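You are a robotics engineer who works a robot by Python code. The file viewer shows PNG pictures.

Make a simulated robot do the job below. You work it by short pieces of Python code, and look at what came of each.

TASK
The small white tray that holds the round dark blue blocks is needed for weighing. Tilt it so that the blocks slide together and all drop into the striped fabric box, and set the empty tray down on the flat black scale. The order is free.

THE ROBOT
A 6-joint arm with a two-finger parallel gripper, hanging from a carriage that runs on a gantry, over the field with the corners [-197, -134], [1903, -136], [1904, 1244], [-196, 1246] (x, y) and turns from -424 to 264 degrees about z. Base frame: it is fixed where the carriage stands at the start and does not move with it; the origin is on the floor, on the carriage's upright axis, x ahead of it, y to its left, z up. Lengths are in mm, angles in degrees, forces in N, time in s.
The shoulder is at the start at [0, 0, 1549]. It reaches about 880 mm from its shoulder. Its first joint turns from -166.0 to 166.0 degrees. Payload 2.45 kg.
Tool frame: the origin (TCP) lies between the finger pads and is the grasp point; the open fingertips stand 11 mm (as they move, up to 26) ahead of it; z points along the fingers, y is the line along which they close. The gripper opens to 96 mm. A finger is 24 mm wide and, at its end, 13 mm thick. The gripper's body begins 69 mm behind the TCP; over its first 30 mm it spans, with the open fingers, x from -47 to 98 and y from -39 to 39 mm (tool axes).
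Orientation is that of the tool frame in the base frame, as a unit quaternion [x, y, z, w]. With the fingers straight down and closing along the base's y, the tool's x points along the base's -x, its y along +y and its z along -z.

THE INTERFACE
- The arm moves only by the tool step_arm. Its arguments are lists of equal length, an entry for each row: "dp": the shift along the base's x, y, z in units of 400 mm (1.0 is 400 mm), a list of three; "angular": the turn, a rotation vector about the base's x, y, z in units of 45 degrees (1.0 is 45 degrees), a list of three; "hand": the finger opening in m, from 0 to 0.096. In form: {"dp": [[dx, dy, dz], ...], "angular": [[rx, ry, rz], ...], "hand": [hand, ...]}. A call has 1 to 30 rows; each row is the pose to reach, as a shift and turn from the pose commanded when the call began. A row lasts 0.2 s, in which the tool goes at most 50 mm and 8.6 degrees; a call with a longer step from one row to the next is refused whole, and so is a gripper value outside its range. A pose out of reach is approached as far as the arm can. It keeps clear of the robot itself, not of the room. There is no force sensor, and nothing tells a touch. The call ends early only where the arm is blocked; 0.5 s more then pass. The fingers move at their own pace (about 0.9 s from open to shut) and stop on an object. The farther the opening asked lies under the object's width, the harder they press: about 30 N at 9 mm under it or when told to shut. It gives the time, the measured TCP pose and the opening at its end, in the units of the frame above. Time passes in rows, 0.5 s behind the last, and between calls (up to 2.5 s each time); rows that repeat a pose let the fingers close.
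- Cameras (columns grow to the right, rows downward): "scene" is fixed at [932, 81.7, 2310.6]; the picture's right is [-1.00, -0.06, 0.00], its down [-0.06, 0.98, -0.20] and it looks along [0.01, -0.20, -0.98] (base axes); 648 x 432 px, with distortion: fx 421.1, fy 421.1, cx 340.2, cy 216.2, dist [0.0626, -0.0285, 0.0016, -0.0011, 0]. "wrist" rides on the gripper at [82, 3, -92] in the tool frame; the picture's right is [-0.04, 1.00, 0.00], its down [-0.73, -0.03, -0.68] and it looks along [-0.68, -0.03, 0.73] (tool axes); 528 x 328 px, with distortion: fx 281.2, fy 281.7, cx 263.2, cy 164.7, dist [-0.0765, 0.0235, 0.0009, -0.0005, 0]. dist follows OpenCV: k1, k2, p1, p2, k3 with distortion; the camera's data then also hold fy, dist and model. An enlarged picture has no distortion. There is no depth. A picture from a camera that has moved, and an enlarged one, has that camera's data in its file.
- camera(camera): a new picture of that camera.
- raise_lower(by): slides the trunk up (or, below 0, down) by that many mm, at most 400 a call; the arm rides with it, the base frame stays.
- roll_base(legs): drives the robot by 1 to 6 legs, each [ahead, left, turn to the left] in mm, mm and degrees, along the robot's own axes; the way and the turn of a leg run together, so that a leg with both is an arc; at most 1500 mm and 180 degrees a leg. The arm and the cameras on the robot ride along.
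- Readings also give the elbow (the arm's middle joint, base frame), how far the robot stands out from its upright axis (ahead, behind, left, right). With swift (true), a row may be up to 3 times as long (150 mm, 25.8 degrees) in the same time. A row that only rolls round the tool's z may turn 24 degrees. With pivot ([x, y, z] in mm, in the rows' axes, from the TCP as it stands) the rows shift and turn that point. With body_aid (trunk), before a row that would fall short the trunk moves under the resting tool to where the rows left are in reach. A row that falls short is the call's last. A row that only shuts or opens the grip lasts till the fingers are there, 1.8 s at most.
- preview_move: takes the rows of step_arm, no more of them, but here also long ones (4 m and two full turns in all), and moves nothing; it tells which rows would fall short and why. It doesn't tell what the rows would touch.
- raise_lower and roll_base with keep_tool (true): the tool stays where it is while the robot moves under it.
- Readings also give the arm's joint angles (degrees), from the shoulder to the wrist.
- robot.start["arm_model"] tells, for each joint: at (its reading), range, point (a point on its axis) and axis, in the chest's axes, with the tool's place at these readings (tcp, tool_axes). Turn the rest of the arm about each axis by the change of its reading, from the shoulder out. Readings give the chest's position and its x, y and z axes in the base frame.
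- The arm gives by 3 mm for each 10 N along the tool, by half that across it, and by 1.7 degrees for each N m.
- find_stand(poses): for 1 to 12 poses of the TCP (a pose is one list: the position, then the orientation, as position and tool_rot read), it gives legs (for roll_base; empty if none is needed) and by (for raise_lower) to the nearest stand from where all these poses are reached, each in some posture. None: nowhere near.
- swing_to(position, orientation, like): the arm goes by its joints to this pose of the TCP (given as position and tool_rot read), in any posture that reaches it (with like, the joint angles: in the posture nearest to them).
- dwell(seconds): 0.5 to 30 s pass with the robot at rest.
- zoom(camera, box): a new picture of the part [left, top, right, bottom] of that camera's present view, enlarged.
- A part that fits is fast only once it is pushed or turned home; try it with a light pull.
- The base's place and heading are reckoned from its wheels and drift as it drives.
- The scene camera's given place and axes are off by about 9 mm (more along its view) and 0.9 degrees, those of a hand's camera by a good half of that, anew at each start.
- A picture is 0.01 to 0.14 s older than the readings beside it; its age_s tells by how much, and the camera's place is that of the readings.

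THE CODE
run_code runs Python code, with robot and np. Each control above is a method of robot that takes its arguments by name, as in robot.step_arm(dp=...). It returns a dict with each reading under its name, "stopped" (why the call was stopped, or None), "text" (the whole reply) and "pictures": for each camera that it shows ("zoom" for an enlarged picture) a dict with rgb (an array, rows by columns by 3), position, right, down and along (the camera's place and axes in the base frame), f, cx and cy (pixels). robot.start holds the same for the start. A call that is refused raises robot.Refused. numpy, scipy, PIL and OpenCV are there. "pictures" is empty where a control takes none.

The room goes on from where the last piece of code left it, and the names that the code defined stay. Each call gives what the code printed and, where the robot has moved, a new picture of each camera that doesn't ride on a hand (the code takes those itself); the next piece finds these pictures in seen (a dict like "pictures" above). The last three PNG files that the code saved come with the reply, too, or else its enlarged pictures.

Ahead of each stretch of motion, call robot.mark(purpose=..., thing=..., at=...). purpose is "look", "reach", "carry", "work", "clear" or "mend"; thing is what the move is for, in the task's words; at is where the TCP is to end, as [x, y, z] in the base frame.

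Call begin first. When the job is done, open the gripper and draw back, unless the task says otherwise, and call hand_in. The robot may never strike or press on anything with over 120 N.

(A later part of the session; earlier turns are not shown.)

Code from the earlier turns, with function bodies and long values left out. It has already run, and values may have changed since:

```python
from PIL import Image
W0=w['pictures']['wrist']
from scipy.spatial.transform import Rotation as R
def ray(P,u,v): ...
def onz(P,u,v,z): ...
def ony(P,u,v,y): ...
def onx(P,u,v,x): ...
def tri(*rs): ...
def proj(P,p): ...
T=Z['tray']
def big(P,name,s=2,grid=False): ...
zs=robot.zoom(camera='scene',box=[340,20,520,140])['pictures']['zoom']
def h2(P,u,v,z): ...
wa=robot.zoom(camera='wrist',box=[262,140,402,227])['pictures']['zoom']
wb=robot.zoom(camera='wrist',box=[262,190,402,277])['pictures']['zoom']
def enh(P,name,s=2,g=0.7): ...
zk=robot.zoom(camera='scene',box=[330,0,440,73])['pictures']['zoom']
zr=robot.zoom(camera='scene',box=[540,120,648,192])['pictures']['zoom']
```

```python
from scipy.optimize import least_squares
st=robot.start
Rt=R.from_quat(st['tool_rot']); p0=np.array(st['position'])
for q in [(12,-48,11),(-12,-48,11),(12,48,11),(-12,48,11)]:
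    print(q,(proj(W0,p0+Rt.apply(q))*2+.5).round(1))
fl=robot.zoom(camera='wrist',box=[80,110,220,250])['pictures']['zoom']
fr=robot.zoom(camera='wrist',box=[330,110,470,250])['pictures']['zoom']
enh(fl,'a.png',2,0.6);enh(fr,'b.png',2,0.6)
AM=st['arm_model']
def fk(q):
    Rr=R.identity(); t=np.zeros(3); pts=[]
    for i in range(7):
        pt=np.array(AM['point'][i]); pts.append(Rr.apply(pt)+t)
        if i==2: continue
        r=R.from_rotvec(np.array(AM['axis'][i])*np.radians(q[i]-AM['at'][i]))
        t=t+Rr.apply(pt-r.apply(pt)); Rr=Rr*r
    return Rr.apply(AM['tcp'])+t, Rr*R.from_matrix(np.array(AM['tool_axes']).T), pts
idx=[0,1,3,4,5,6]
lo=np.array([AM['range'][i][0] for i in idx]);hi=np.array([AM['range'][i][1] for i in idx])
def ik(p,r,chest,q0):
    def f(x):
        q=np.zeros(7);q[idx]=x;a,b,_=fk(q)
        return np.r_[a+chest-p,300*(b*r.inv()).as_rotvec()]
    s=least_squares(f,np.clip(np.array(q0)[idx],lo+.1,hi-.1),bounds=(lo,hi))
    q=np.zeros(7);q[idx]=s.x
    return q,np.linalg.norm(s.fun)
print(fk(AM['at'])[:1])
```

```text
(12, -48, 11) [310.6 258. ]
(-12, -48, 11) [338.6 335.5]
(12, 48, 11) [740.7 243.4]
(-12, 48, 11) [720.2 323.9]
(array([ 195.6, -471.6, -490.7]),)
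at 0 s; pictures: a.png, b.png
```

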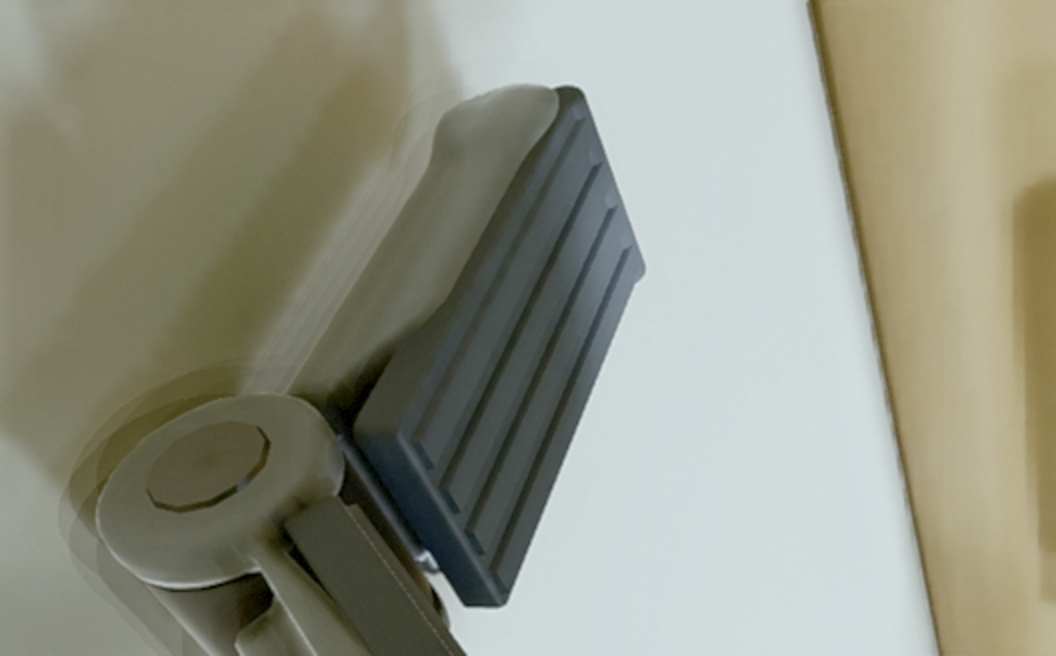

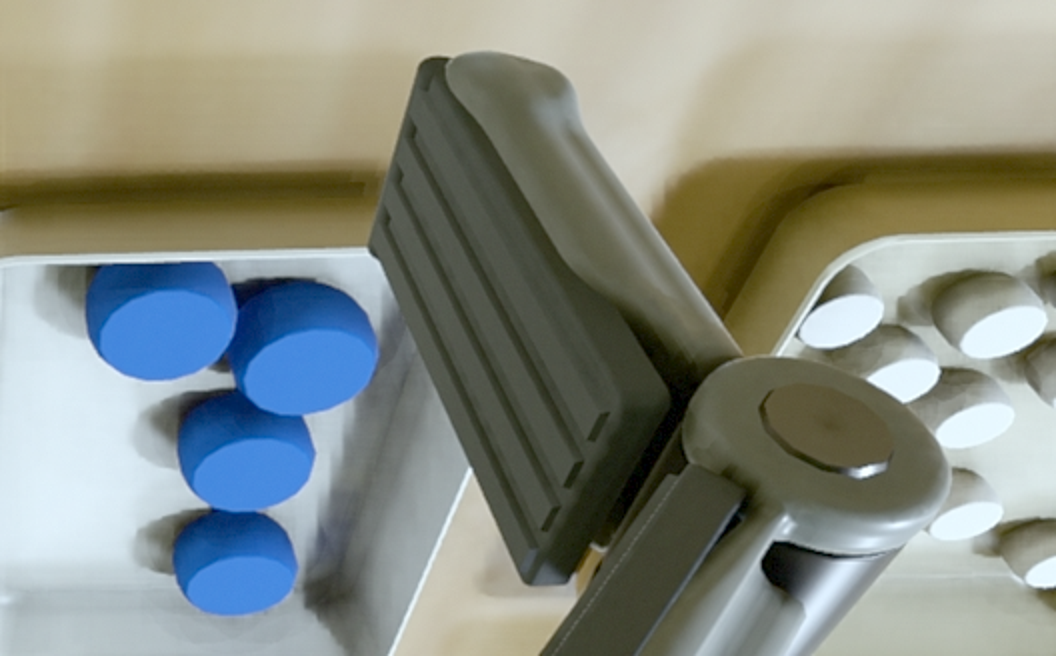

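```python
def corr(P,Rtool,x):
    Q=dict(P); r=R.from_rotvec(Rtool.apply(np.radians(x[3:6])))
    Q['position']=np.array(P['position'])+Rtool.apply(x[:3])
    for k in ('right','down','along'): Q[k]=r.apply(P[k])
    return Q
obs=[(fl,1,-1,0,(582,86)),(fl,-1,-1,0,(647,272)),(fl,1,-1,1,(400,435)),(fl,-1,-1,1,(505,604)),
     (fr,1,1,0,(420,58)),(fr,-1,1,0,(367,250)),(fr,1,1,1,(618,410)),(fr,-1,1,1,(526,586))]
def res(x):
    out=[]
    for P,sx,sy,b,uv in obs:
        q=np.array([sx*x[6],sy*x[9],x[7] if b else x[8]])
        out+=list((proj(corr(P,Rt,x),p0+Rt.apply(q))*2+.5-uv)/4)
    return np.r_[out,x[:3]/3,x[3:6]/.35,(x[6]-11.5)/1,(x[8]-11)/.7,(x[9]-48.1)/.4]
s=least_squares(res,[0,0,0,0,0,0,12,-30,11,48]); print(s.x.round(2),(s.fun*4).round(1)[:16])
WC=s.x[:6]
wa_,wb_=corr(wa,Rt,WC),corr(wb,Rt,WC)
for z in (893,897,901):
    print('rim z',z,'back',h2(wb_,123,0,z).round(1),h2(wb_,126,460,z).round(1),'far',h2(wb_,190,503,z).round(1),h2(wb_,740,497,z).round(1))
    print('       front',h2(wb_,830,450,z).round(1),h2(wb_,951,165,z).round(1),'near',h2(wa_,220,187,z).round(1),h2(wa_,790,173,z).round(1))
for z in (857,861,865):
    print('floor z',z,'back',h2(wb_,187,100,z).round(1),'far',h2(wb_,230,357,z).round(1),'front',h2(wb_,745,310,z).round(1),h2(wb_,850,0,z).round(1),'near outer',h2(wa_,250,103,z).round(1),h2(wa_,790,88,z).round(1))
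```

```text
[ -3.4   -2.39   1.51   0.44   0.64  -0.1   11.44 -31.88  10.92  48.26] [-4.9  1.9 -8.2 -8.2  5.1 -0.6  5.2  8.7  6.2  2.6  6.3 -7.7 -2.6 -4.3
 -7.9  5.7]
rim z 893 back [ 392.7 -462.   893. ] [ 550.6 -461.6  893. ] far [ 570.5 -446.3  893. ] [ 571.1 -315.5  893. ]
       front [ 550.6 -299.   893. ] [ 445.5 -299.2  893. ] near [ 347.9 -445.7  893. ] [ 347.8 -352.4  893. ]
rim z 897 back [ 388.4 -462.1  897. ] [ 543.8 -461.7  897. ] far [ 563.3 -446.6  897. ] [ 563.9 -317.9  897. ]
       front [ 543.8 -301.6  897. ] [ 440.3 -301.8  897. ] near [ 344.2 -446.   897. ] [ 344.1 -354.2  897. ]
rim z 901 back [ 384.1 -462.2  901. ] [ 537.  -461.8  901. ] far [ 556.2 -447.   901. ] [ 556.8 -320.3  901. ]
       front [ 536.9 -304.3  901. ] [ 435.2 -304.5  901. ] near [ 340.6 -446.4  901. ] [ 340.5 -356.1  901. ]
floor z 857 back [ 464.2 -447.   857. ] far [ 564.  -434.3  857. ] front [ 547.2 -309.9  857. ] [ 436.4 -310.4  857. ] near outer [ 360.1 -437.4  857. ] [ 359.7 -340.2  857. ]
floor z 861 back [ 459.5 -447.3  861. ] far [ 557.8 -434.8  861. ] front [ 541.2 -312.1  861. ] [ 432.  -312.6  861. ] near outer [ 356.7 -437.8  861. ] [ 356.4 -341.9  861. ]
floor z 865 back [ 454.7 -447.6  865. ] far [ 551.7 -435.3  865. ] front [ 535.3 -314.3  865. ] [ 427.6 -314.8  865. ] near outer [ 353.4 -438.3  865. ] [ 353.  -343.7  865. ]
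at 0 s; pictures: none, as the robot has not moved
```

```python
def Rz(a): return R.from_euler('z',a,degrees=True)
def Ry(a): return R.from_euler('y',a,degrees=True)
def Rx(a): return R.from_euler('x',a,degrees=True)
Rdown=R.from_quat([0,1,0,0])
draft=20.5
Rg=Rx(-draft)*Rdown       # tool in tray frame
print('tool z',Rg.apply([0,0,1]))
g=np.array([0,80.,0])     # TCP in tray frame (origin: rim centre)
lip=np.array([111.,0,0])
def tool_from_tray(c,Rtr): return c+Rtr.apply(g),Rtr*Rg
boxc=np.array([1522.,-52,980]); ba=27.
d=Rz(ba+90).apply([1,0,0])
def pour(th,s,h):
    Rtr=Rz(ba+90)*Ry(th); L=boxc+d*s+[0,0,h]
    return tool_from_tray(L-Rtr.apply(lip),Rtr)
q0=AM['at']
for ch in ([262,100,1549],[300,120,1549],[350,130,1549],[330,170,1549]):
    for dz,dy in ((0,0),(60,22),(140,120)):
        p,r=tool_from_tray(np.array([457,-381.+dy,894+dz]),R.identity())
        q,e=ik(p,r,np.array(ch),q0); print(ch,dz,q.round(),round(e,1),(fk(q)[2][3]+ch).round())
for ch in ([1050,100,1549],[1100,200,1549],[1000,200,1549],[1050,300,1549],[950,50,1549]):
    print(ch)
    p,r=tool_from_tray(np.array([ch[0]+130,-100.,1050]),R.identity())
    q,e=ik(p,r,np.array(ch),q0)
    for th,s_,h in ((0,-35,70),(30,-35,60),(60,-35,45),(90,-35,25),(120,-35,15)):
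        p,r=pour(th,s_,h); q,e=ik(p,r,np.array(ch),q); print('  ',th,p.round(),q.round(),round(e,1),'elbow',(fk(q)[2][3]+ch).round(),'wrist',(fk(q)[2][5]+ch).round())
    p,r=tool_from_tray(np.array([1037,-205.,915]),R.identity())
    q,e=ik(p,r,np.array(ch),q0); print('   scale',q.round(),round(e,1),(fk(q)[2][3]+ch).round())
```

```text
tool z [ 0.         -0.35020738 -0.93667219]
[262, 100, 1549] 0 [ 59.   9.   0.  69. -12. -60. -54.] 0.0 [ 308.   24. 1204.]
[262, 100, 1549] 60 [ 57.   3.   0.  87. -11. -73. -55.] 0.0 [ 292.   54. 1197.]
[262, 100, 1549] 140 [ 46.  -9.   0. 115. -14. -91. -48.] 0.0 [ 248.  115. 1194.]
[300, 120, 1549] 0 [ 65.   9.   0.  69. -10. -59. -62.] 0.0 [ 337.   39. 1204.]
[300, 120, 1549] 60 [ 64.   3.   0.  87.  -9. -72. -62.] 0.0 [ 324.   72. 1197.]
[300, 120, 1549] 140 [ 55. -11.   0. 116. -12. -89. -56.] 0.0 [ 283.  144. 1194.]
[350, 130, 1549] 0 [ 73.   7.   0.  71.  -7. -58. -71.] 0.0 [ 373.   53. 1202.]
[350, 130, 1549] 60 [ 72.   1.   0.  89.  -7. -71. -71.] 0.0 [ 364.   88. 1196.]
[350, 130, 1549] 140 [ 65. -13.   0. 119.  -8. -87. -66.] 0.0 [ 331.  172. 1196.]
[330, 170, 1549] 0 [ 72.  16.   0.  59.  -8. -55. -69.] 0.0 [ 370.   46. 1218.]
[330, 170, 1549] 60 [ 71.   9.   0.  80.  -7. -69. -70.] 0.0 [ 359.   85. 1205.]
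[330, 170, 1549] 140 [ 65.  -6.   0. 112.  -8. -87. -66.] 0.0 [ 330.  171. 1193.]
[1050, 100, 1549]
   0 [1517. -218. 1050.] [  42.   34.    0.   60.   19.  -86. -159.] 0.0 elbow [1219.  -51. 1275.] wrist [1448. -254. 1258.]
   30 [1510. -205. 1096.] [  36.   14.    0.   94.    6.  -73. -158.] 0.0 elbow [1150.   28. 1215.] wrist [1394. -148. 1275.]
   60 [1492. -169. 1121.] [  26.   -3.    0.  105.  -17.  -43. -149.] 0.0 elbow [1068.   91. 1194.] wrist [1341.  -44. 1225.]
   90 [1467. -120. 1116.] [  15.  -11.    0.   93. -105.  -28.  -73.] 0.0 elbow [1018.  109. 1195.] wrist [1303.   30. 1116.]
   120 [1441.  -70. 1091.] [  11.   -3.    0.   57. -153.  -69.  -36.] 0.0 elbow [1068.   97. 1194.] wrist [1291.   55.  987.]
   scale [ 95. -29.   0. 107.   2. -57. -96.] 0.0 [1062.  241. 1222.]
[1100, 200, 1549]
   0 [1517. -218. 1050.] [  53.   44.    0.   41.   20.  -82. -172.] 0.0 elbow [1265.  -16. 1319.] wrist [1448. -254. 1258.]
   30 [1510. -205. 1096.] [  50.   20.    0.   86.   14.  -73. -172.] 1.9 elbow [1199.   84. 1228.] wrist [1395. -147. 1276.]
   60 [1492. -169. 1121.] [  44.    0.    0.  102.    3.  -41. -172.] 10.0 elbow [1128.  174. 1195.] wrist [1348.  -36. 1226.]
   90 [1467. -120. 1116.] [  42.  -11.    0.   93.   -8.    8. -172.] 9.0 elbow [1077.  221. 1195.] wrist [1296.   23. 1117.]
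   120 [1441.  -70. 1091.] [  50.   -8.    0.   70.  -19.   55. -172.] 54.0 elbow [1090.  212. 1193.] wrist [1251.   22. 1016.]
   scale [ 104.  -13.    0.   96.    6.  -63. -106.] 0.0 [1110.  241. 1196.]
[1000, 200, 1549]
   0 [1517. -218. 1050.] [  45.   59.    0.   13.   21.  -63. -170.] 32.9 elbow [1227.  -28. 1398.] wrist [1423. -225. 1268.]
   30 [1510. -205. 1096.] [  41.   32.    0.   66.   10.  -64. -166.] 0.0 elbow [1165.   55. 1269.] wrist [1394. -148. 1275.]
   60 [1492. -169. 1121.] [  36.   13.    0.   87.   -6.  -37. -162.] 0.0 elbow [1092.  134. 1212.] wrist [1341.  -44. 1225.]
   90 [1467. -120. 1116.] [  29.    3.    0.   79. -122.  -16.  -57.] 0.0 elbow [1046.  174. 1197.] wrist [1303.   30. 1116.]
   120 [1441.  -70. 1091.] [  25.   13.    0.   38. -164.  -69.  -24.] 9.9 elbow [1103.  153. 1212.] wrist [1295.   64.  990.]
   scale [ 82. -13.   0.  96.  -3. -63. -81.] 0.0 [ 993.  247. 1196.]
[1050, 300, 1549]
   0 [1517. -218. 1050.] [  53.   58.    0.   17.   19.  -66. -172.] 69.5 elbow [1244.   45. 1394.] wrist [1417. -182. 1283.]
   30 [1510. -205. 1096.] [  50.   39.    0.   54.   12.  -61. -172.] 24.5 elbow [1211.  105. 1299.] wrist [1406. -130. 1281.]
   60 [1492. -169. 1121.] [  46.   18.    0.   80.    3.  -36. -172.] 26.8 elbow [1149.  197. 1223.] wrist [1360.  -24. 1227.]
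   90 [1467. -120. 1116.] [  47.    6.    0.   74.  -25.   10. -155.] 0.0 elbow [1102.  245. 1201.] wrist [1303.   30. 1116.]
   120 [1441.  -70. 1091.] [  51.    8.    0.   52.  -19.   55. -172.] 46.9 elbow [1104.  232. 1204.] wrist [1258.   39. 1023.]
   scale [ 92.   2.   0.  81.   1. -62. -92.] 0.0 [1048.  249. 1197.]
[950, 50, 1549]
   0 [1517. -218. 1050.] [  31.   48.    0.   33.   18.  -71. -153.] 0.0 elbow [1196. -100. 1341.] wrist [1448. -254. 1258.]
   30 [1510. -205. 1096.] [  24.   25.    0.   78.   -1.  -67. -146.] 0.0 elbow [1116.  -24. 1243.] wrist [1394. -148. 1275.]
   60 [1492. -169. 1121.] [  14.   10.    0.   90.  -33.  -46. -131.] 0.0 elbow [1044.   27. 1206.] wrist [1341.  -44. 1225.]
   90 [1467. -120. 1116.] [   3.    4.    0.   78. -100.  -40.  -76.] 0.0 elbow [1009.   47. 1198.] wrist [1303.   30. 1116.]
   120 [1441.  -70. 1091.] [  -1.   19.    0.   27. -145.  -81.  -40.] 0.0 elbow [1098.   52. 1225.] wrist [1291.   55.  987.]
   scale [ 48. -32.   0. 108. -15. -62. -43.] 0.0 [ 846.  167. 1229.]
at 0 s; pictures: none, as the robot has not moved
```

```python
robot.mark(purpose='reach',thing='small white tray with the round dark blue blocks',at=[457,-301,894])
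r=robot.roll_base(legs=[[262,150,0]])
print(r['text']); last=r
def wcam(box=None):
    rr=robot.camera(camera='wrist') if box is None else robot.zoom(camera='wrist',box=box)
    P=rr['pictures']['wrist' if box is None else 'zoom']
    return corr(P,R.from_quat(last['tool_rot']),WC)
W1=wcam(); big(W1,'a.png')
W1z=wcam([120,20,340,157]); enh(W1z,'b.png')
```

```text
time: 2.4
position: [200.9, -468.0, 1058.7]
tool_rot: [0.0, 1.0, 0.0, -0.001]
width: 96.2
joint angles: [67.5, 29.3, 0.0, 71.6, 0.0, -100.9, -67.6]
elbow: [84.6, -187.3, 1255.8]
trunk travel left (down, up): [-583.0, 19.0]
robot x, y, heading: [6.1, 5.9, 0.1]
stands out: [308.0, 94.0, 104.0, 541.0]
chest position: [5.8, 4.1, 1548.9]
chest axes: [[1.0, 0.0, -0.0001], [0.0, 1.0, 0.0], [0.0001, 0.0, 1.0]]
stopped in leg 1: the robot was blocked (the scanner: something stands in an arm's way); the commanded pose is now the measured one
at 2 s; pictures: scene, a.png, b.png
```

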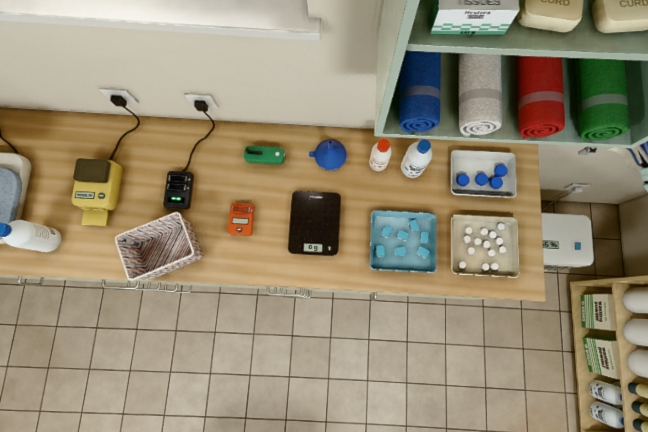

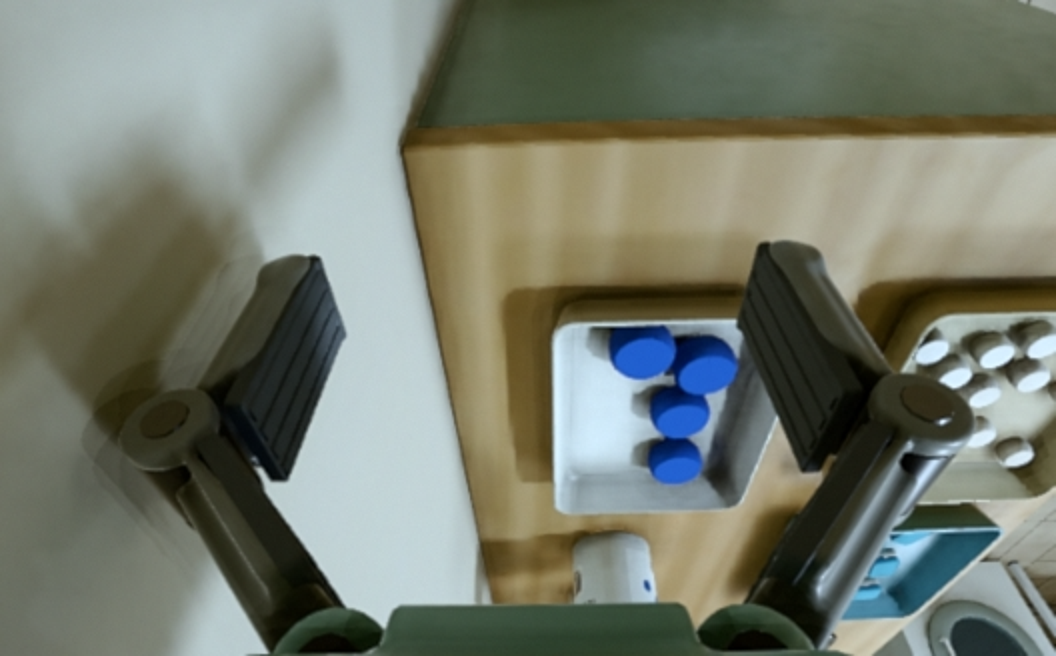

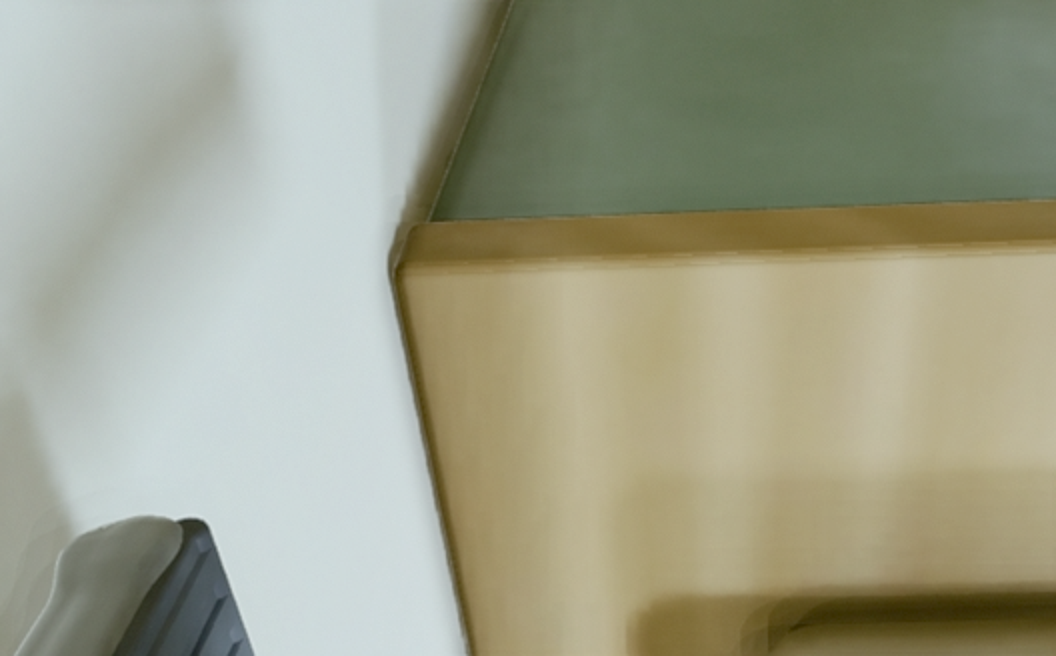

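```python
from scipy.spatial.transform import Slerp
cmd=[np.array(last['position'],float),R.from_quat(last['tool_rot'])]
def rows_from(poses,hands):
    dp=[((p-cmd[0])/400).tolist() for p,_ in poses]
    an=[((r*cmd[1].inv()).as_rotvec()/np.radians(45)).tolist() for _,r in poses]
    if np.isscalar(hands): hands=[hands]*len(poses)
    return dict(dp=dp,angular=an,hand=[float(h) for h in hands])
def steps(poses):
    ps=[cmd]+list(poses)
    return max(np.linalg.norm(b[0]-a[0]) for a,b in zip(ps,ps[1:])),max(np.degrees((b[1]*a[1].inv()).magnitude()) for a,b in zip(ps,ps[1:]))
def run(poses,hands):
    global last,cmd
    last=robot.step_arm(**rows_from(poses,hands))
    if last['stopped']: cmd=[np.array(last['position'],float),R.from_quat(last['tool_rot'])]
    else: cmd=[np.array(poses[-1][0],float),poses[-1][1]]
    print(last['text']); return last
def ease(n,a=0.25):
    t=(np.arange(n)+.5)/n; v=np.minimum(1,np.minimum(t,1-t)/a); return np.cumsum(v)/v.sum()
def line(p,r,n):
    sl=Slerp([0,1],R.concatenate([cmd[1],r]))
    return [(cmd[0]+(np.array(p,float)-cmd[0])*s,sl(min(s,1.))) for s in ease(n)]
def roll(legs):
    global last,cmd
    a=last; last=robot.roll_base(legs=legs); print(last['text'])
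    if last['stopped']: cmd=[np.array(last['position'],float),R.from_quat(last['tool_rot'])]
    else: cmd=[cmd[0]+np.array(last['position'])-np.array(a['position']), R.from_quat(last['tool_rot'])*R.from_quat(a['tool_rot']).inv()*cmd[1]]
    return last
robot.mark(purpose='reach',thing='small white tray with the round dark blue blocks',at=[457,-301,894])
P=line([200,-262,1003],Rg,8); print(steps(P))
run(P,0.030)
W2=wcam(); big(W2,'a.png')
if not last['stopped']:
    roll([[255,0,0]])
    W3=wcam(); big(W3,'b.png')
```

```text
(np.float64(35.5665651357502), np.float64(3.416719474525251))
time: 4.4
position: [200.1, -261.9, 1001.1]
tool_rot: [0.002, 0.984, -0.178, -0.001]
width: 30.5
joint angles: [44.1, -11.6, 0.0, 111.2, -14.8, -85.3, -44.6]
elbow: [-18.1, 29.3, 1194.2]
joints allow a turn about the tool's z of: [210.0, -120.0]
trunk travel left (down, up): [-583.0, 19.0]
robot x, y, heading: [6.1, 5.9, 0.1]
stands out: [308.0, 97.0, 104.0, 301.0]
chest position: [5.8, 4.1, 1548.9]
chest axes: [[1.0, 0.0, 0.0], [0.0, 1.0, 0.0], [0.0, 0.0, 1.0]]
time: 6.7
position: [452.6, -262.6, 1003.3]
tool_rot: [0.001, 0.984, -0.177, -0.001]
width: 30.5
joint angles: [44.2, -11.5, 0.0, 111.2, -14.7, -85.4, -44.7]
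elbow: [234.8, 28.4, 1194.6]
trunk travel left (down, up): [-583.0, 19.0]
robot x, y, heading: [260.1, 2.5, 0.2]
stands out: [308.0, 97.0, 104.0, 301.0]
chest position: [259.3, 3.2, 1548.2]
chest axes: [[1.0, 0.0, 0.0], [0.0, 1.0, 0.0], [0.0, 0.0, 1.0]]
at 7 s; pictures: scene, a.png, b.png
```

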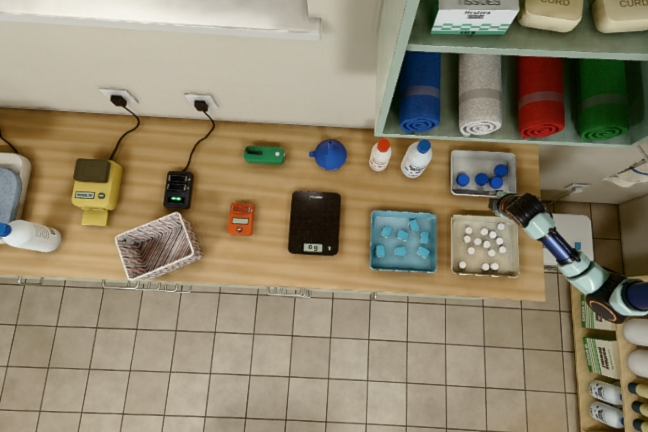

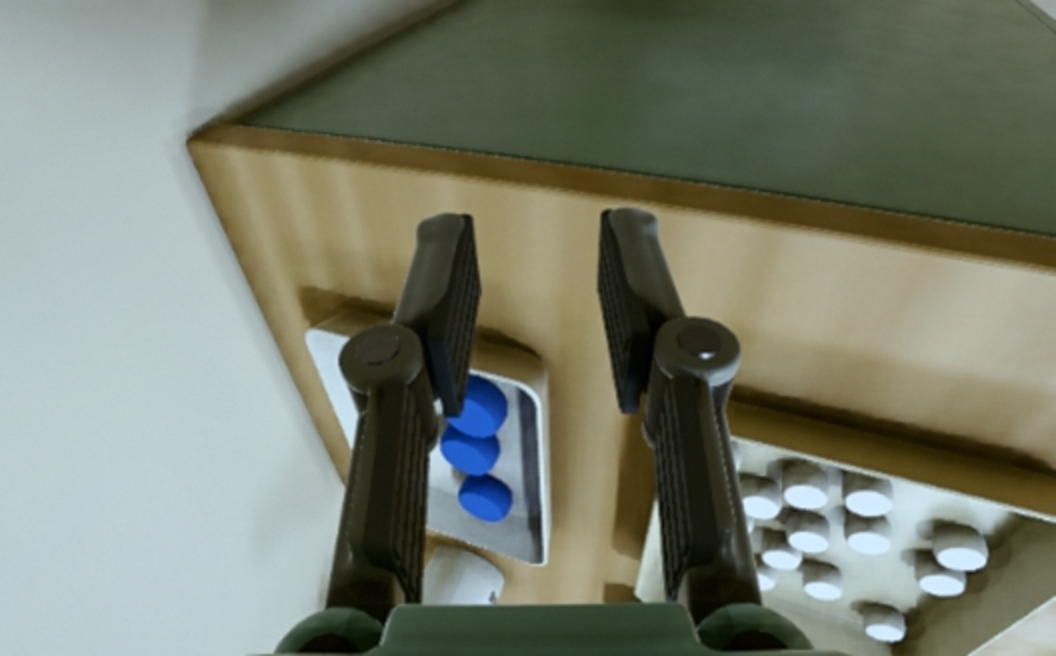

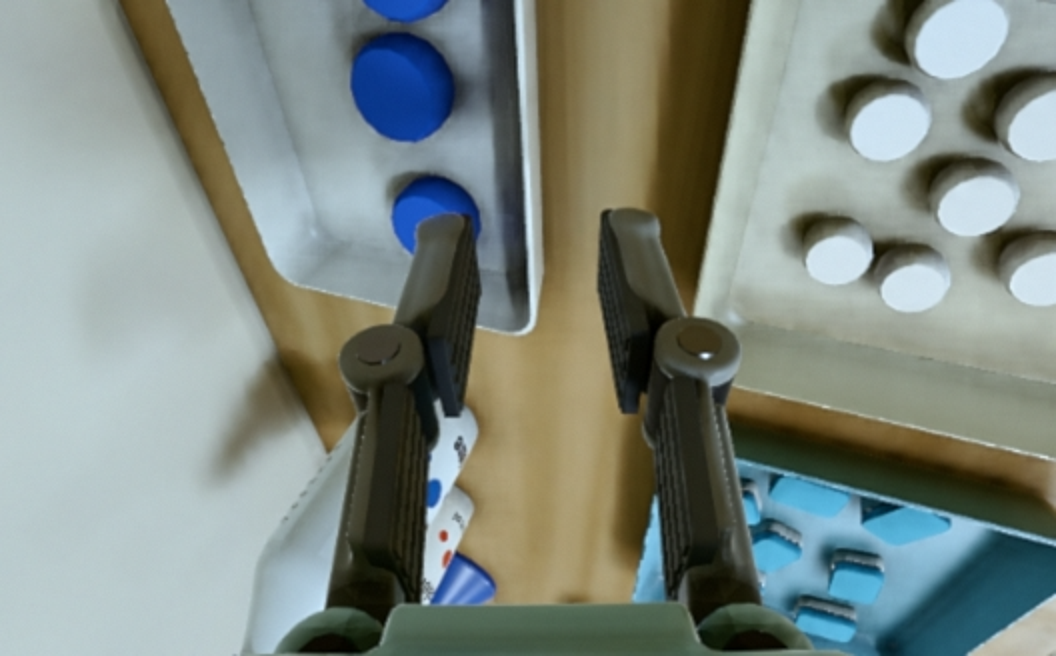

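```python
W3a=wcam([170,0,310,87]); enh(W3a,'a.png',2,0.8)
W3b=wcam([120,80,290,185]); enh(W3b,'b.png',2,0.8)
zz=robot.zoom(camera='scene',box=[480,120,648,232])['pictures']['zoom']; big(zz,'c.png')
```

```text
at 7 s; pictures: a.png, b.png, c.png
```

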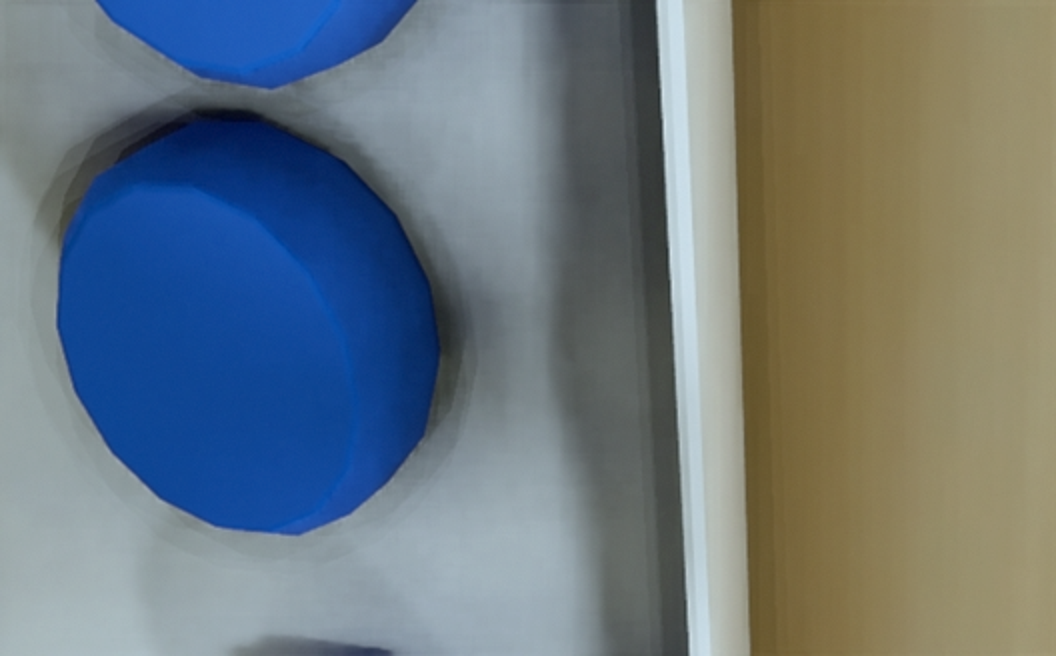

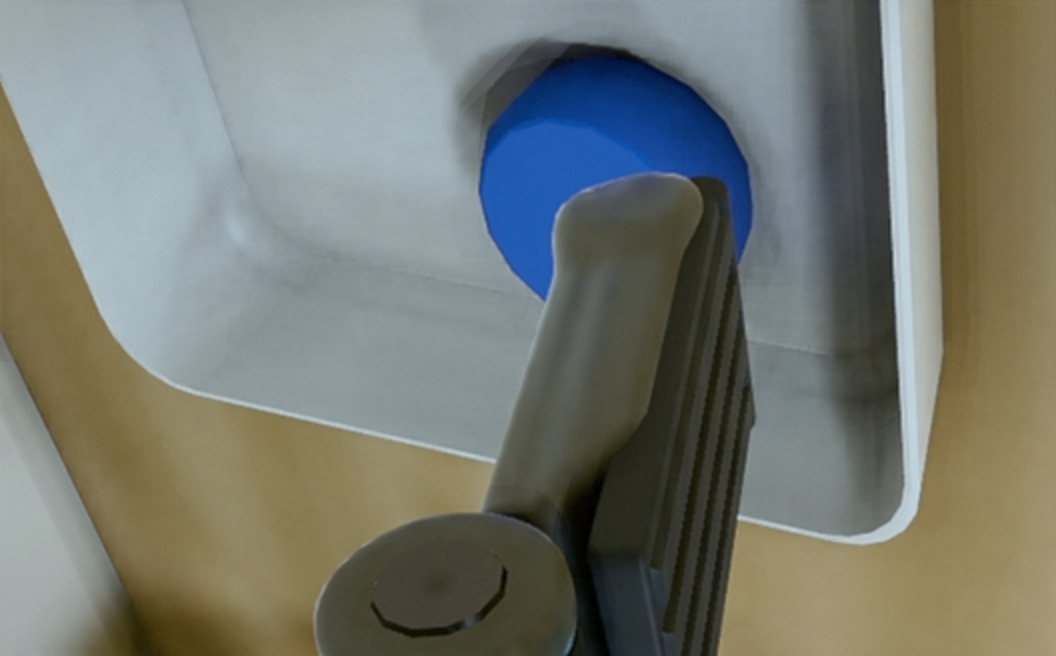

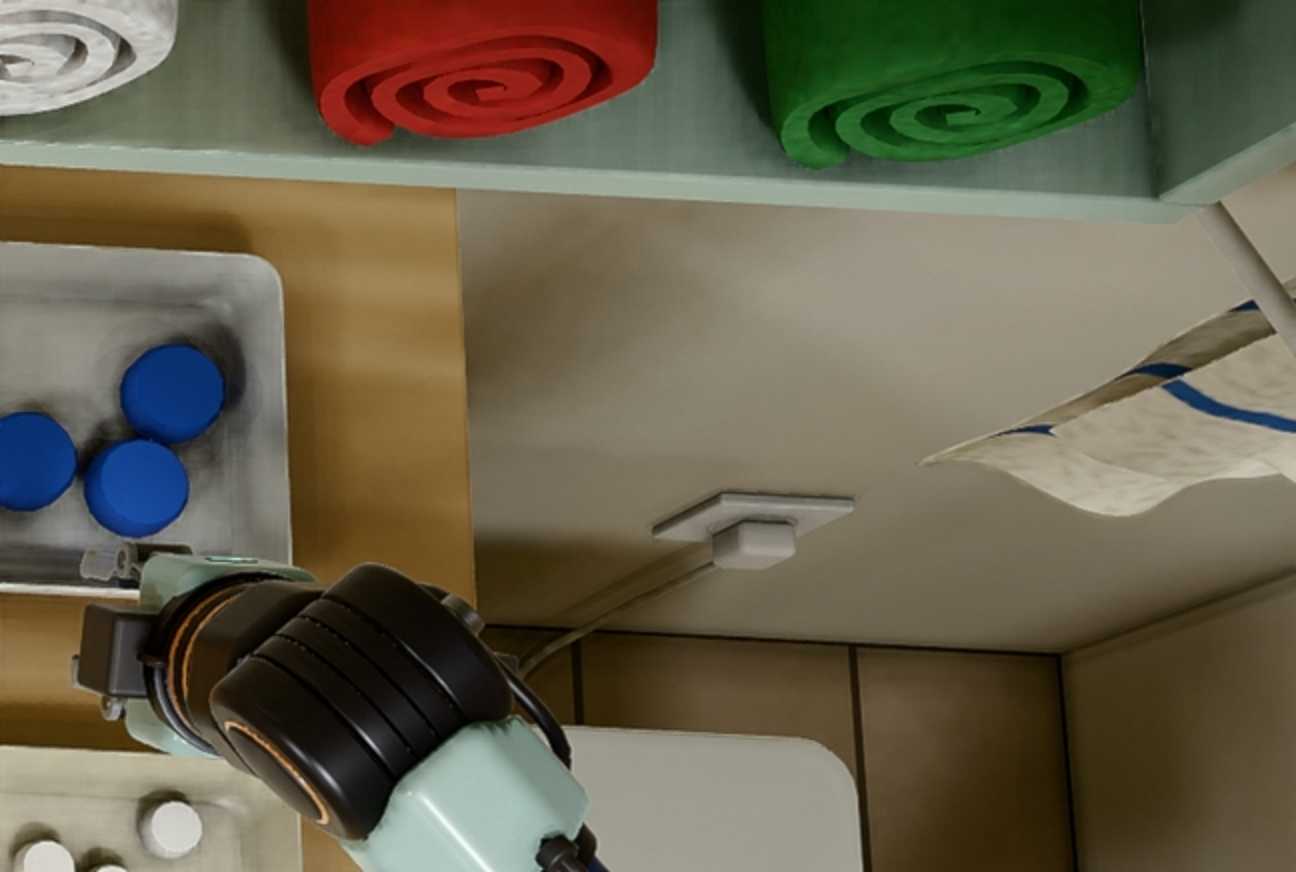

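```python
def r2(P,u,v): return ray(P,(u+.5)/2-.5,(v+.5)/2-.5)
print('block2 top',tri(r2(wb_,600,170),r2(W3a,205,357)))
print('block1 top',tri(r2(wb_,578,347),r2(W2,484,506)))
def plane(P,a,b):
    o,d1=r2(P,*a);_,d2=r2(P,*b);n=np.cross(d1,d2);n/=np.linalg.norm(n);return o,n
def hit(rr,pl):
    o,d=rr;return (o+d*((pl[0]-o)@pl[1])/(d@pl[1])).round(1)
pf=plane(wb_,(830,450),(951,165))
print('front rim outer',hit(r2(W3a,683,0),pf),hit(r2(W3a,709,656),pf))
pb=plane(wb_,(123,0),(126,460))
print('back rim outer',hit(r2(W3b,0,80),pb),hit(r2(W3b,100,315),pb))
pfar=plane(wb_,(190,503),(740,497))
print('far rim outer',hit(r2(W3b,200,397),pfar),hit(r2(W3b,490,464),pfar),hit(r2(W3b,830,541),pfar))
pfl=plane(wb_,(187,100),(182,320))
print('back floor line',hit(r2(W3b,183,0),pfl),hit(r2(W3b,240,170),pfl))
pff=plane(wb_,(230,357),(480,355))
print('far floor line',hit(r2(W3b,340,260),pff),hit(r2(W3b,830,354),pff))
W0c=corr(W0,Rt,WC)
pw=plane(W0c,(421,215),(478,510))
print('counter back edge',hit(r2(W3,130,30),pw),hit(r2(W3,320,435),pw))
pe=plane(W0c,(420,158),(1050,145))
print('counter end',hit(r2(W2,200,143),pe),hit(r2(W2,700,212),pe))
for z in (890,894,898): print(z,'inner',h2(W3a,656,0,z).round(1),h2(W3a,689,656,z).round(1),'outer',h2(W3a,683,0,z).round(1),h2(W3a,709,656,z).round(1))
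for z in (854,858,862): print(z,'bottom outer',h2(W3a,731,0,z).round(1),h2(W3a,751,656,z).round(1))
# fingertip in the tool frame
Rl=R.from_quat(last['tool_rot'])
for u,v in ((718,180),(755,425)):
    o,d=r2(W3b,u,v); o=Rl.inv().apply(o-last['position']); d=Rl.inv().apply(d)
    for xx in (11.4,-11.4): print((o+d*(xx-o[0])/d[0]).round(1),end=' ')
    print()
```

```text
block2 top (array([ 450.8, -366.9,  890. ]), [1.3, 1.3])
block1 top (array([ 518. , -360.1,  884.9]), [0.7, 0.7])
front rim outer [ 413.  -304.3  900.6] [ 474.2 -304.3  900.8]
back rim outer [ 500.2 -461.9  901.2] [ 546.5 -461.8  901.2]
far rim outer [ 568.4 -453.5  894.1] [ 568.4 -389.4  894.3] [ 567.6 -322.8  894.9]
back floor line [ 498.  -447.9  871.4] [ 531.  -447.7  871.5]
far floor line [ 553.4 -437.9  863.9] [ 551.2 -333.5  866.2]
counter back edge [ 436.  -537.5  869.6] [ 781.2 -537.3  864.5]
counter end [ 248.4 -532.5  860.3] [ 249.5 -240.4  857.2]
890 inner [ 415.2 -311.2  890. ] [ 480.3 -311.   890. ] outer [ 415.1 -308.5  890. ] [ 480.  -308.6  890. ]
894 inner [ 414.4 -309.5  894. ] [ 478.2 -309.4  894. ] outer [ 414.3 -306.9  894. ] [ 477.8 -307.   894. ]
898 inner [ 413.6 -307.9  898. ] [ 476.  -307.8  898. ] outer [ 413.5 -305.3  898. ] [ 475.7 -305.4  898. ]
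854 bottom outer [ 422.3 -317.3  854. ] [ 498.3 -316.9  854. ]
858 bottom outer [ 421.5 -315.8  858. ] [ 496.2 -315.5  858. ]
862 bottom outer [ 420.7 -314.3  862. ] [ 494.1 -314.   862. ]
[ 11.4 -15.5  24.3] [-11.4 -21.2  63.3] 
[ 11.4 -10.7  -5.6] [-11.4 -14.7  23.1]
at 7 s; pictures: none, as the robot has not moved
```

```python
draft=12.5; Rg=Rx(-draft)*Rdown
G=np.array([452.,-308,895.]); back=-Rg.apply([0,0,1])
def bez(pts,r,n,rfrac=1.0,a=0.25):
    pts=[cmd[0]]+[np.array(p,float) for p in pts]
    ts=np.linspace(0,1,400); 
    def B(t):
        q=pts
        while len(q)>1: q=[(1-t)*a_+t*b_ for a_,b_ in zip(q,q[1:])]
        return q[0]
    C=np.array([B(t) for t in ts]); L=np.r_[0,np.cumsum(np.linalg.norm(np.diff(C,axis=0),axis=1))]; L/=L[-1]
    sl=Slerp([0,1],R.concatenate([cmd[1],r]))
    return [(np.array([np.interp(s,L,C[:,k]) for k in range(3)]),sl(min(1.,s/rfrac))) for s in ease(n,a)]
P=bez([G+back*75,G+back*50,G],Rg,9,rfrac=0.55,a=0.35)
for p,r_ in P: print(p.round(1),r_.apply([0,0,1]).round(2))
run(P,0.023)
W4=wcam(); big(W4,'a.png')
W4z=wcam([190,70,350,170]); enh(W4z,'b.png',2,0.7)
```

```text
[ 452.5 -264.7 1002.6] [ 0.   -0.34 -0.94]
[ 452.4 -270.5  994.7] [ 0.   -0.32 -0.95]
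[ 452.2 -279.5  981.1] [ 0.   -0.29 -0.96]
[ 452.1 -288.8  962.8] [ 0.   -0.25 -0.97]
[ 452.  -296.   943.5] [ 0.   -0.22 -0.98]
[ 452.  -301.4  923.7] [ 0.   -0.22 -0.98]
[ 452.  -305.2  907.8] [ 0.   -0.22 -0.98]
[ 452.  -307.3  898.2] [ 0.   -0.22 -0.98]
[ 452. -308.  895.] [ 0.   -0.22 -0.98]
time: 9.1
position: [452.5, -306.3, 896.8]
tool_rot: [0.001, 0.994, -0.105, -0.003]
width: 23.4
joint angles: [53.6, -0.7, 0.0, 82.3, -7.8, -72.2, -51.7]
elbow: [278.2, -22.2, 1193.0]
joints allow a turn about the tool's z of: [220.0, -120.0]
trunk travel left (down, up): [-583.0, 19.0]
robot x, y, heading: [262.3, 1.9, -0.1]
stands out: [308.0, 96.0, 104.0, 339.0]
chest position: [259.7, 3.4, 1548.7]
chest axes: [[1.0, 0.0, -0.0003], [0.0, 1.0, 0.0001], [0.0003, -0.0001, 1.0]]
at 9 s; pictures: scene, a.png, b.png
```

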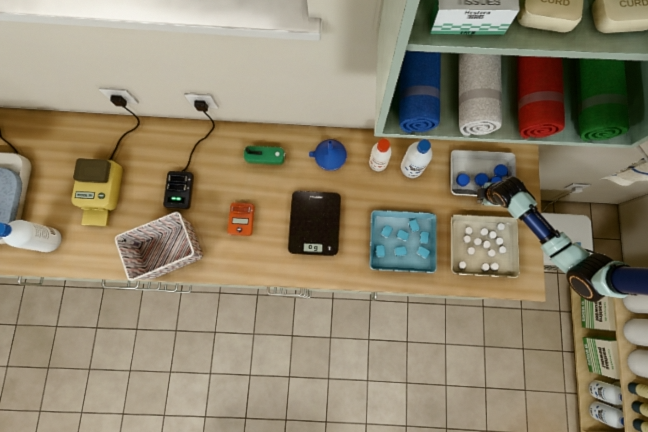

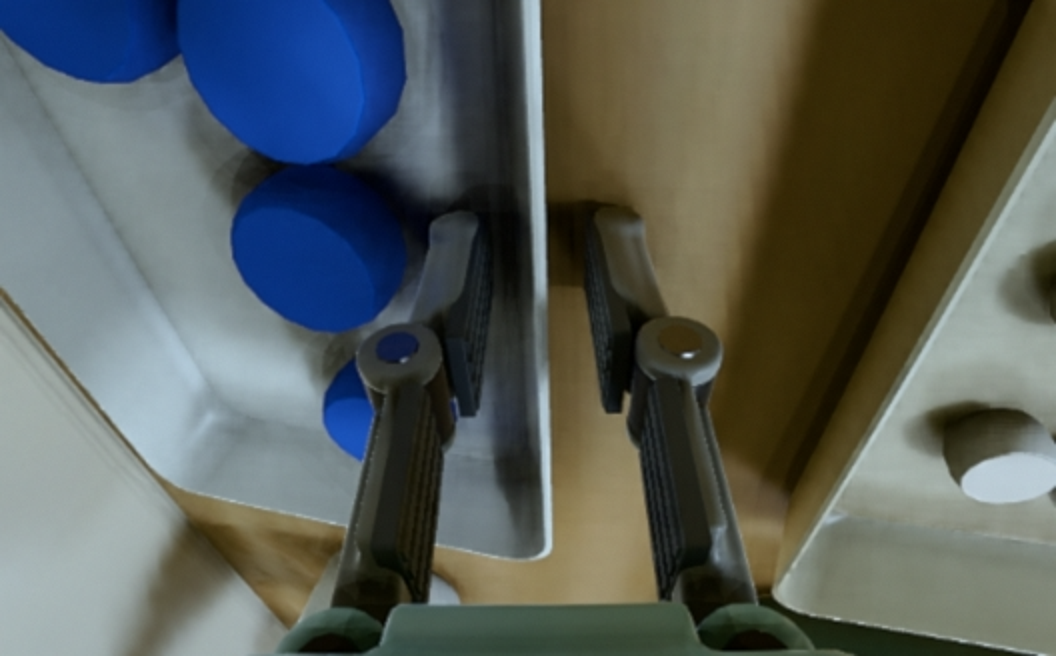

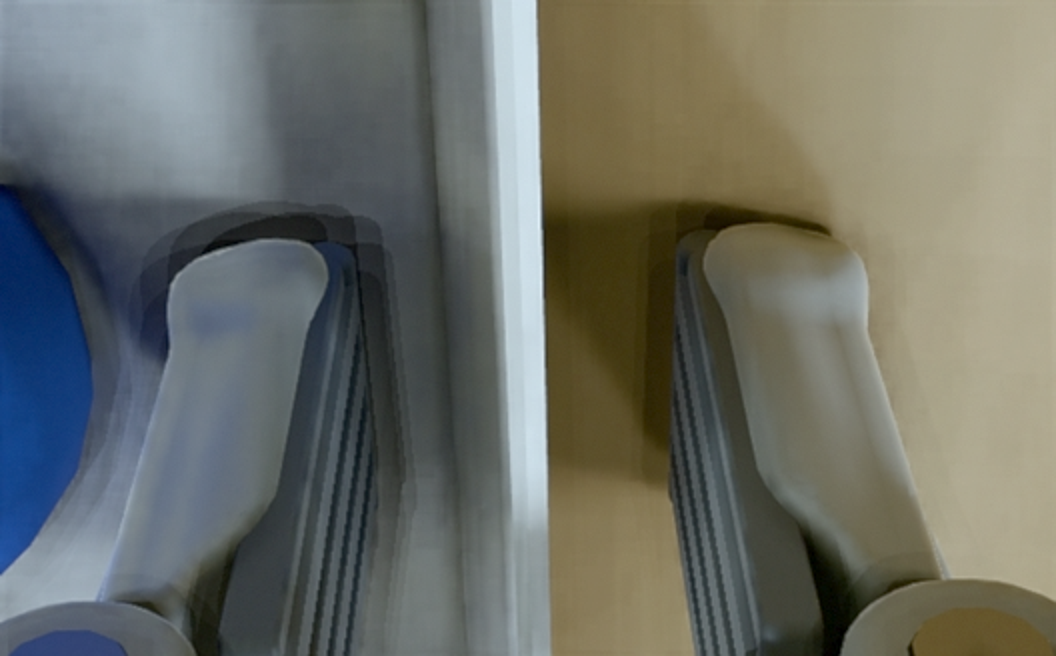

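```python
run([(cmd[0],cmd[1])]*2,0.0)
W5=wcam(); big(W5,'a.png')
robot.mark(purpose='carry',thing='small white tray with the round dark blue blocks',at=[470,-100,1050])
Pl=bez([G+[0,4,110],G+[0,40,155],[470,-100,1050]],Rg,14,a=0.35)
print(steps(Pl))
print(robot.preview_move(**rows_from(Pl,0.0))['text'])
for p,r_ in Pl[::2]:
    q,e=ik(p,r_,np.array(last['chest position']),last['joint angles']); print(p.round(),q.round(),round(e,1))
```

```text
time: 10.0
position: [454.8, -308.1, 896.1]
tool_rot: [0.002, 0.994, -0.107, -0.002]
width: 2.5
joint angles: [53.7, -0.4, 0.0, 81.7, -7.9, -71.7, -51.7]
elbow: [280.1, -22.2, 1192.6]
joints allow a turn about the tool's z of: [220.0, -120.0]
trunk travel left (down, up): [-583.0, 19.0]
robot x, y, heading: [262.4, 1.8, -0.1]
stands out: [308.0, 96.0, 104.0, 334.0]
chest position: [260.2, 4.4, 1548.5]
chest axes: [[1.0, 0.0, 0.0001], [0.0, 1.0, -0.0001], [-0.0001, 0.0001, 1.0]]
(np.float64(33.316515452023594), np.float64(1.5902773773439219e-15))
every row is in reach
[ 452. -308.  898.] [ 54.  -1.   0.  83.  -8. -72. -52.] 0.0
[ 452. -306.  926.] [ 54.  -2.   0.  89.  -8. -77. -53.] 0.0
[ 453. -293.  978.] [ 52.  -5.   0. 102.  -8. -87. -53.] 0.0
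[ 456. -248. 1026.] [ 46.  -9.   0. 115.  -9. -97. -48.] 0.0
[ 461. -184. 1045.] [  35.  -15.    0.  124.  -10. -102.  -38.] 0.0
[ 467. -130. 1049.] [  23.  -18.    0.  127.  -12. -104.  -26.] 0.0
[ 470. -103. 1050.] [  16.  -19.    0.  128.  -12. -105.  -20.] 0.0
at 10 s; pictures: scene, a.png
```

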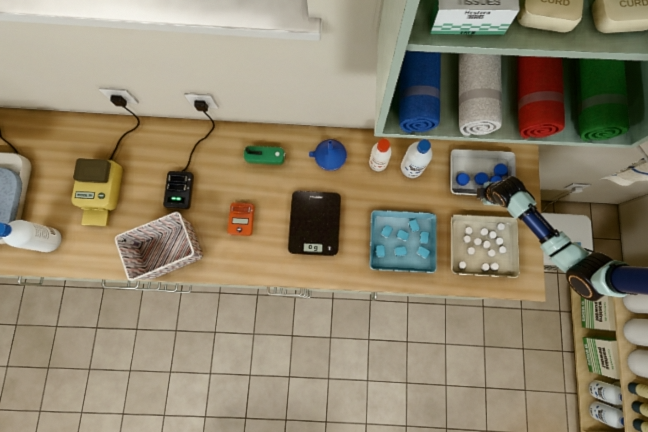

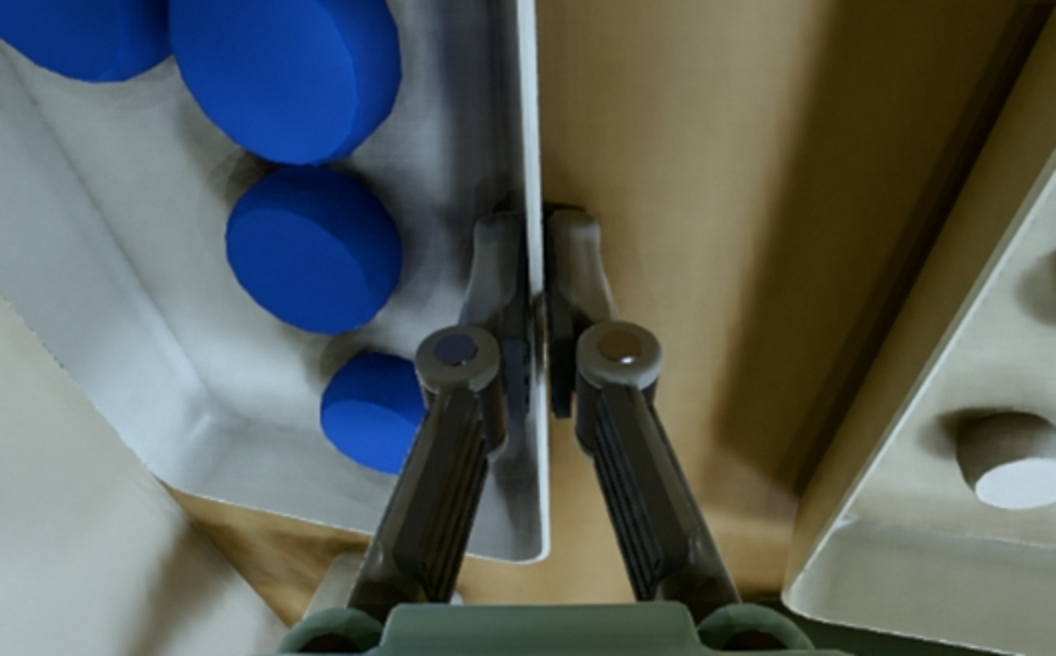

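```python
run(Pl,0.0)
W6=wcam(); big(W6,'a.png')
zz=robot.zoom(camera='scene',box=[440,160,620,280])['pictures']['zoom']; big(zz,'b.png')
```

```text
time: 13.3
position: [471.0, -100.3, 1047.3]
tool_rot: [0.001, 0.994, -0.11, -0.003]
width: 0.1
joint angles: [14.5, -18.9, 0.0, 127.3, -12.7, -105.2, -18.0]
elbow: [182.0, 21.1, 1203.8]
joints allow a turn about the tool's z of: [190.0, -150.0]
trunk travel left (down, up): [-583.0, 19.0]
robot x, y, heading: [262.4, 1.8, -0.1]
stands out: [308.0, 148.0, 104.0, 129.0]
chest position: [260.2, 4.5, 1548.5]
chest axes: [[1.0, 0.0, 0.0], [0.0, 1.0, 0.0], [0.0, 0.0, 1.0]]
at 13 s; pictures: scene, a.png, b.png
```

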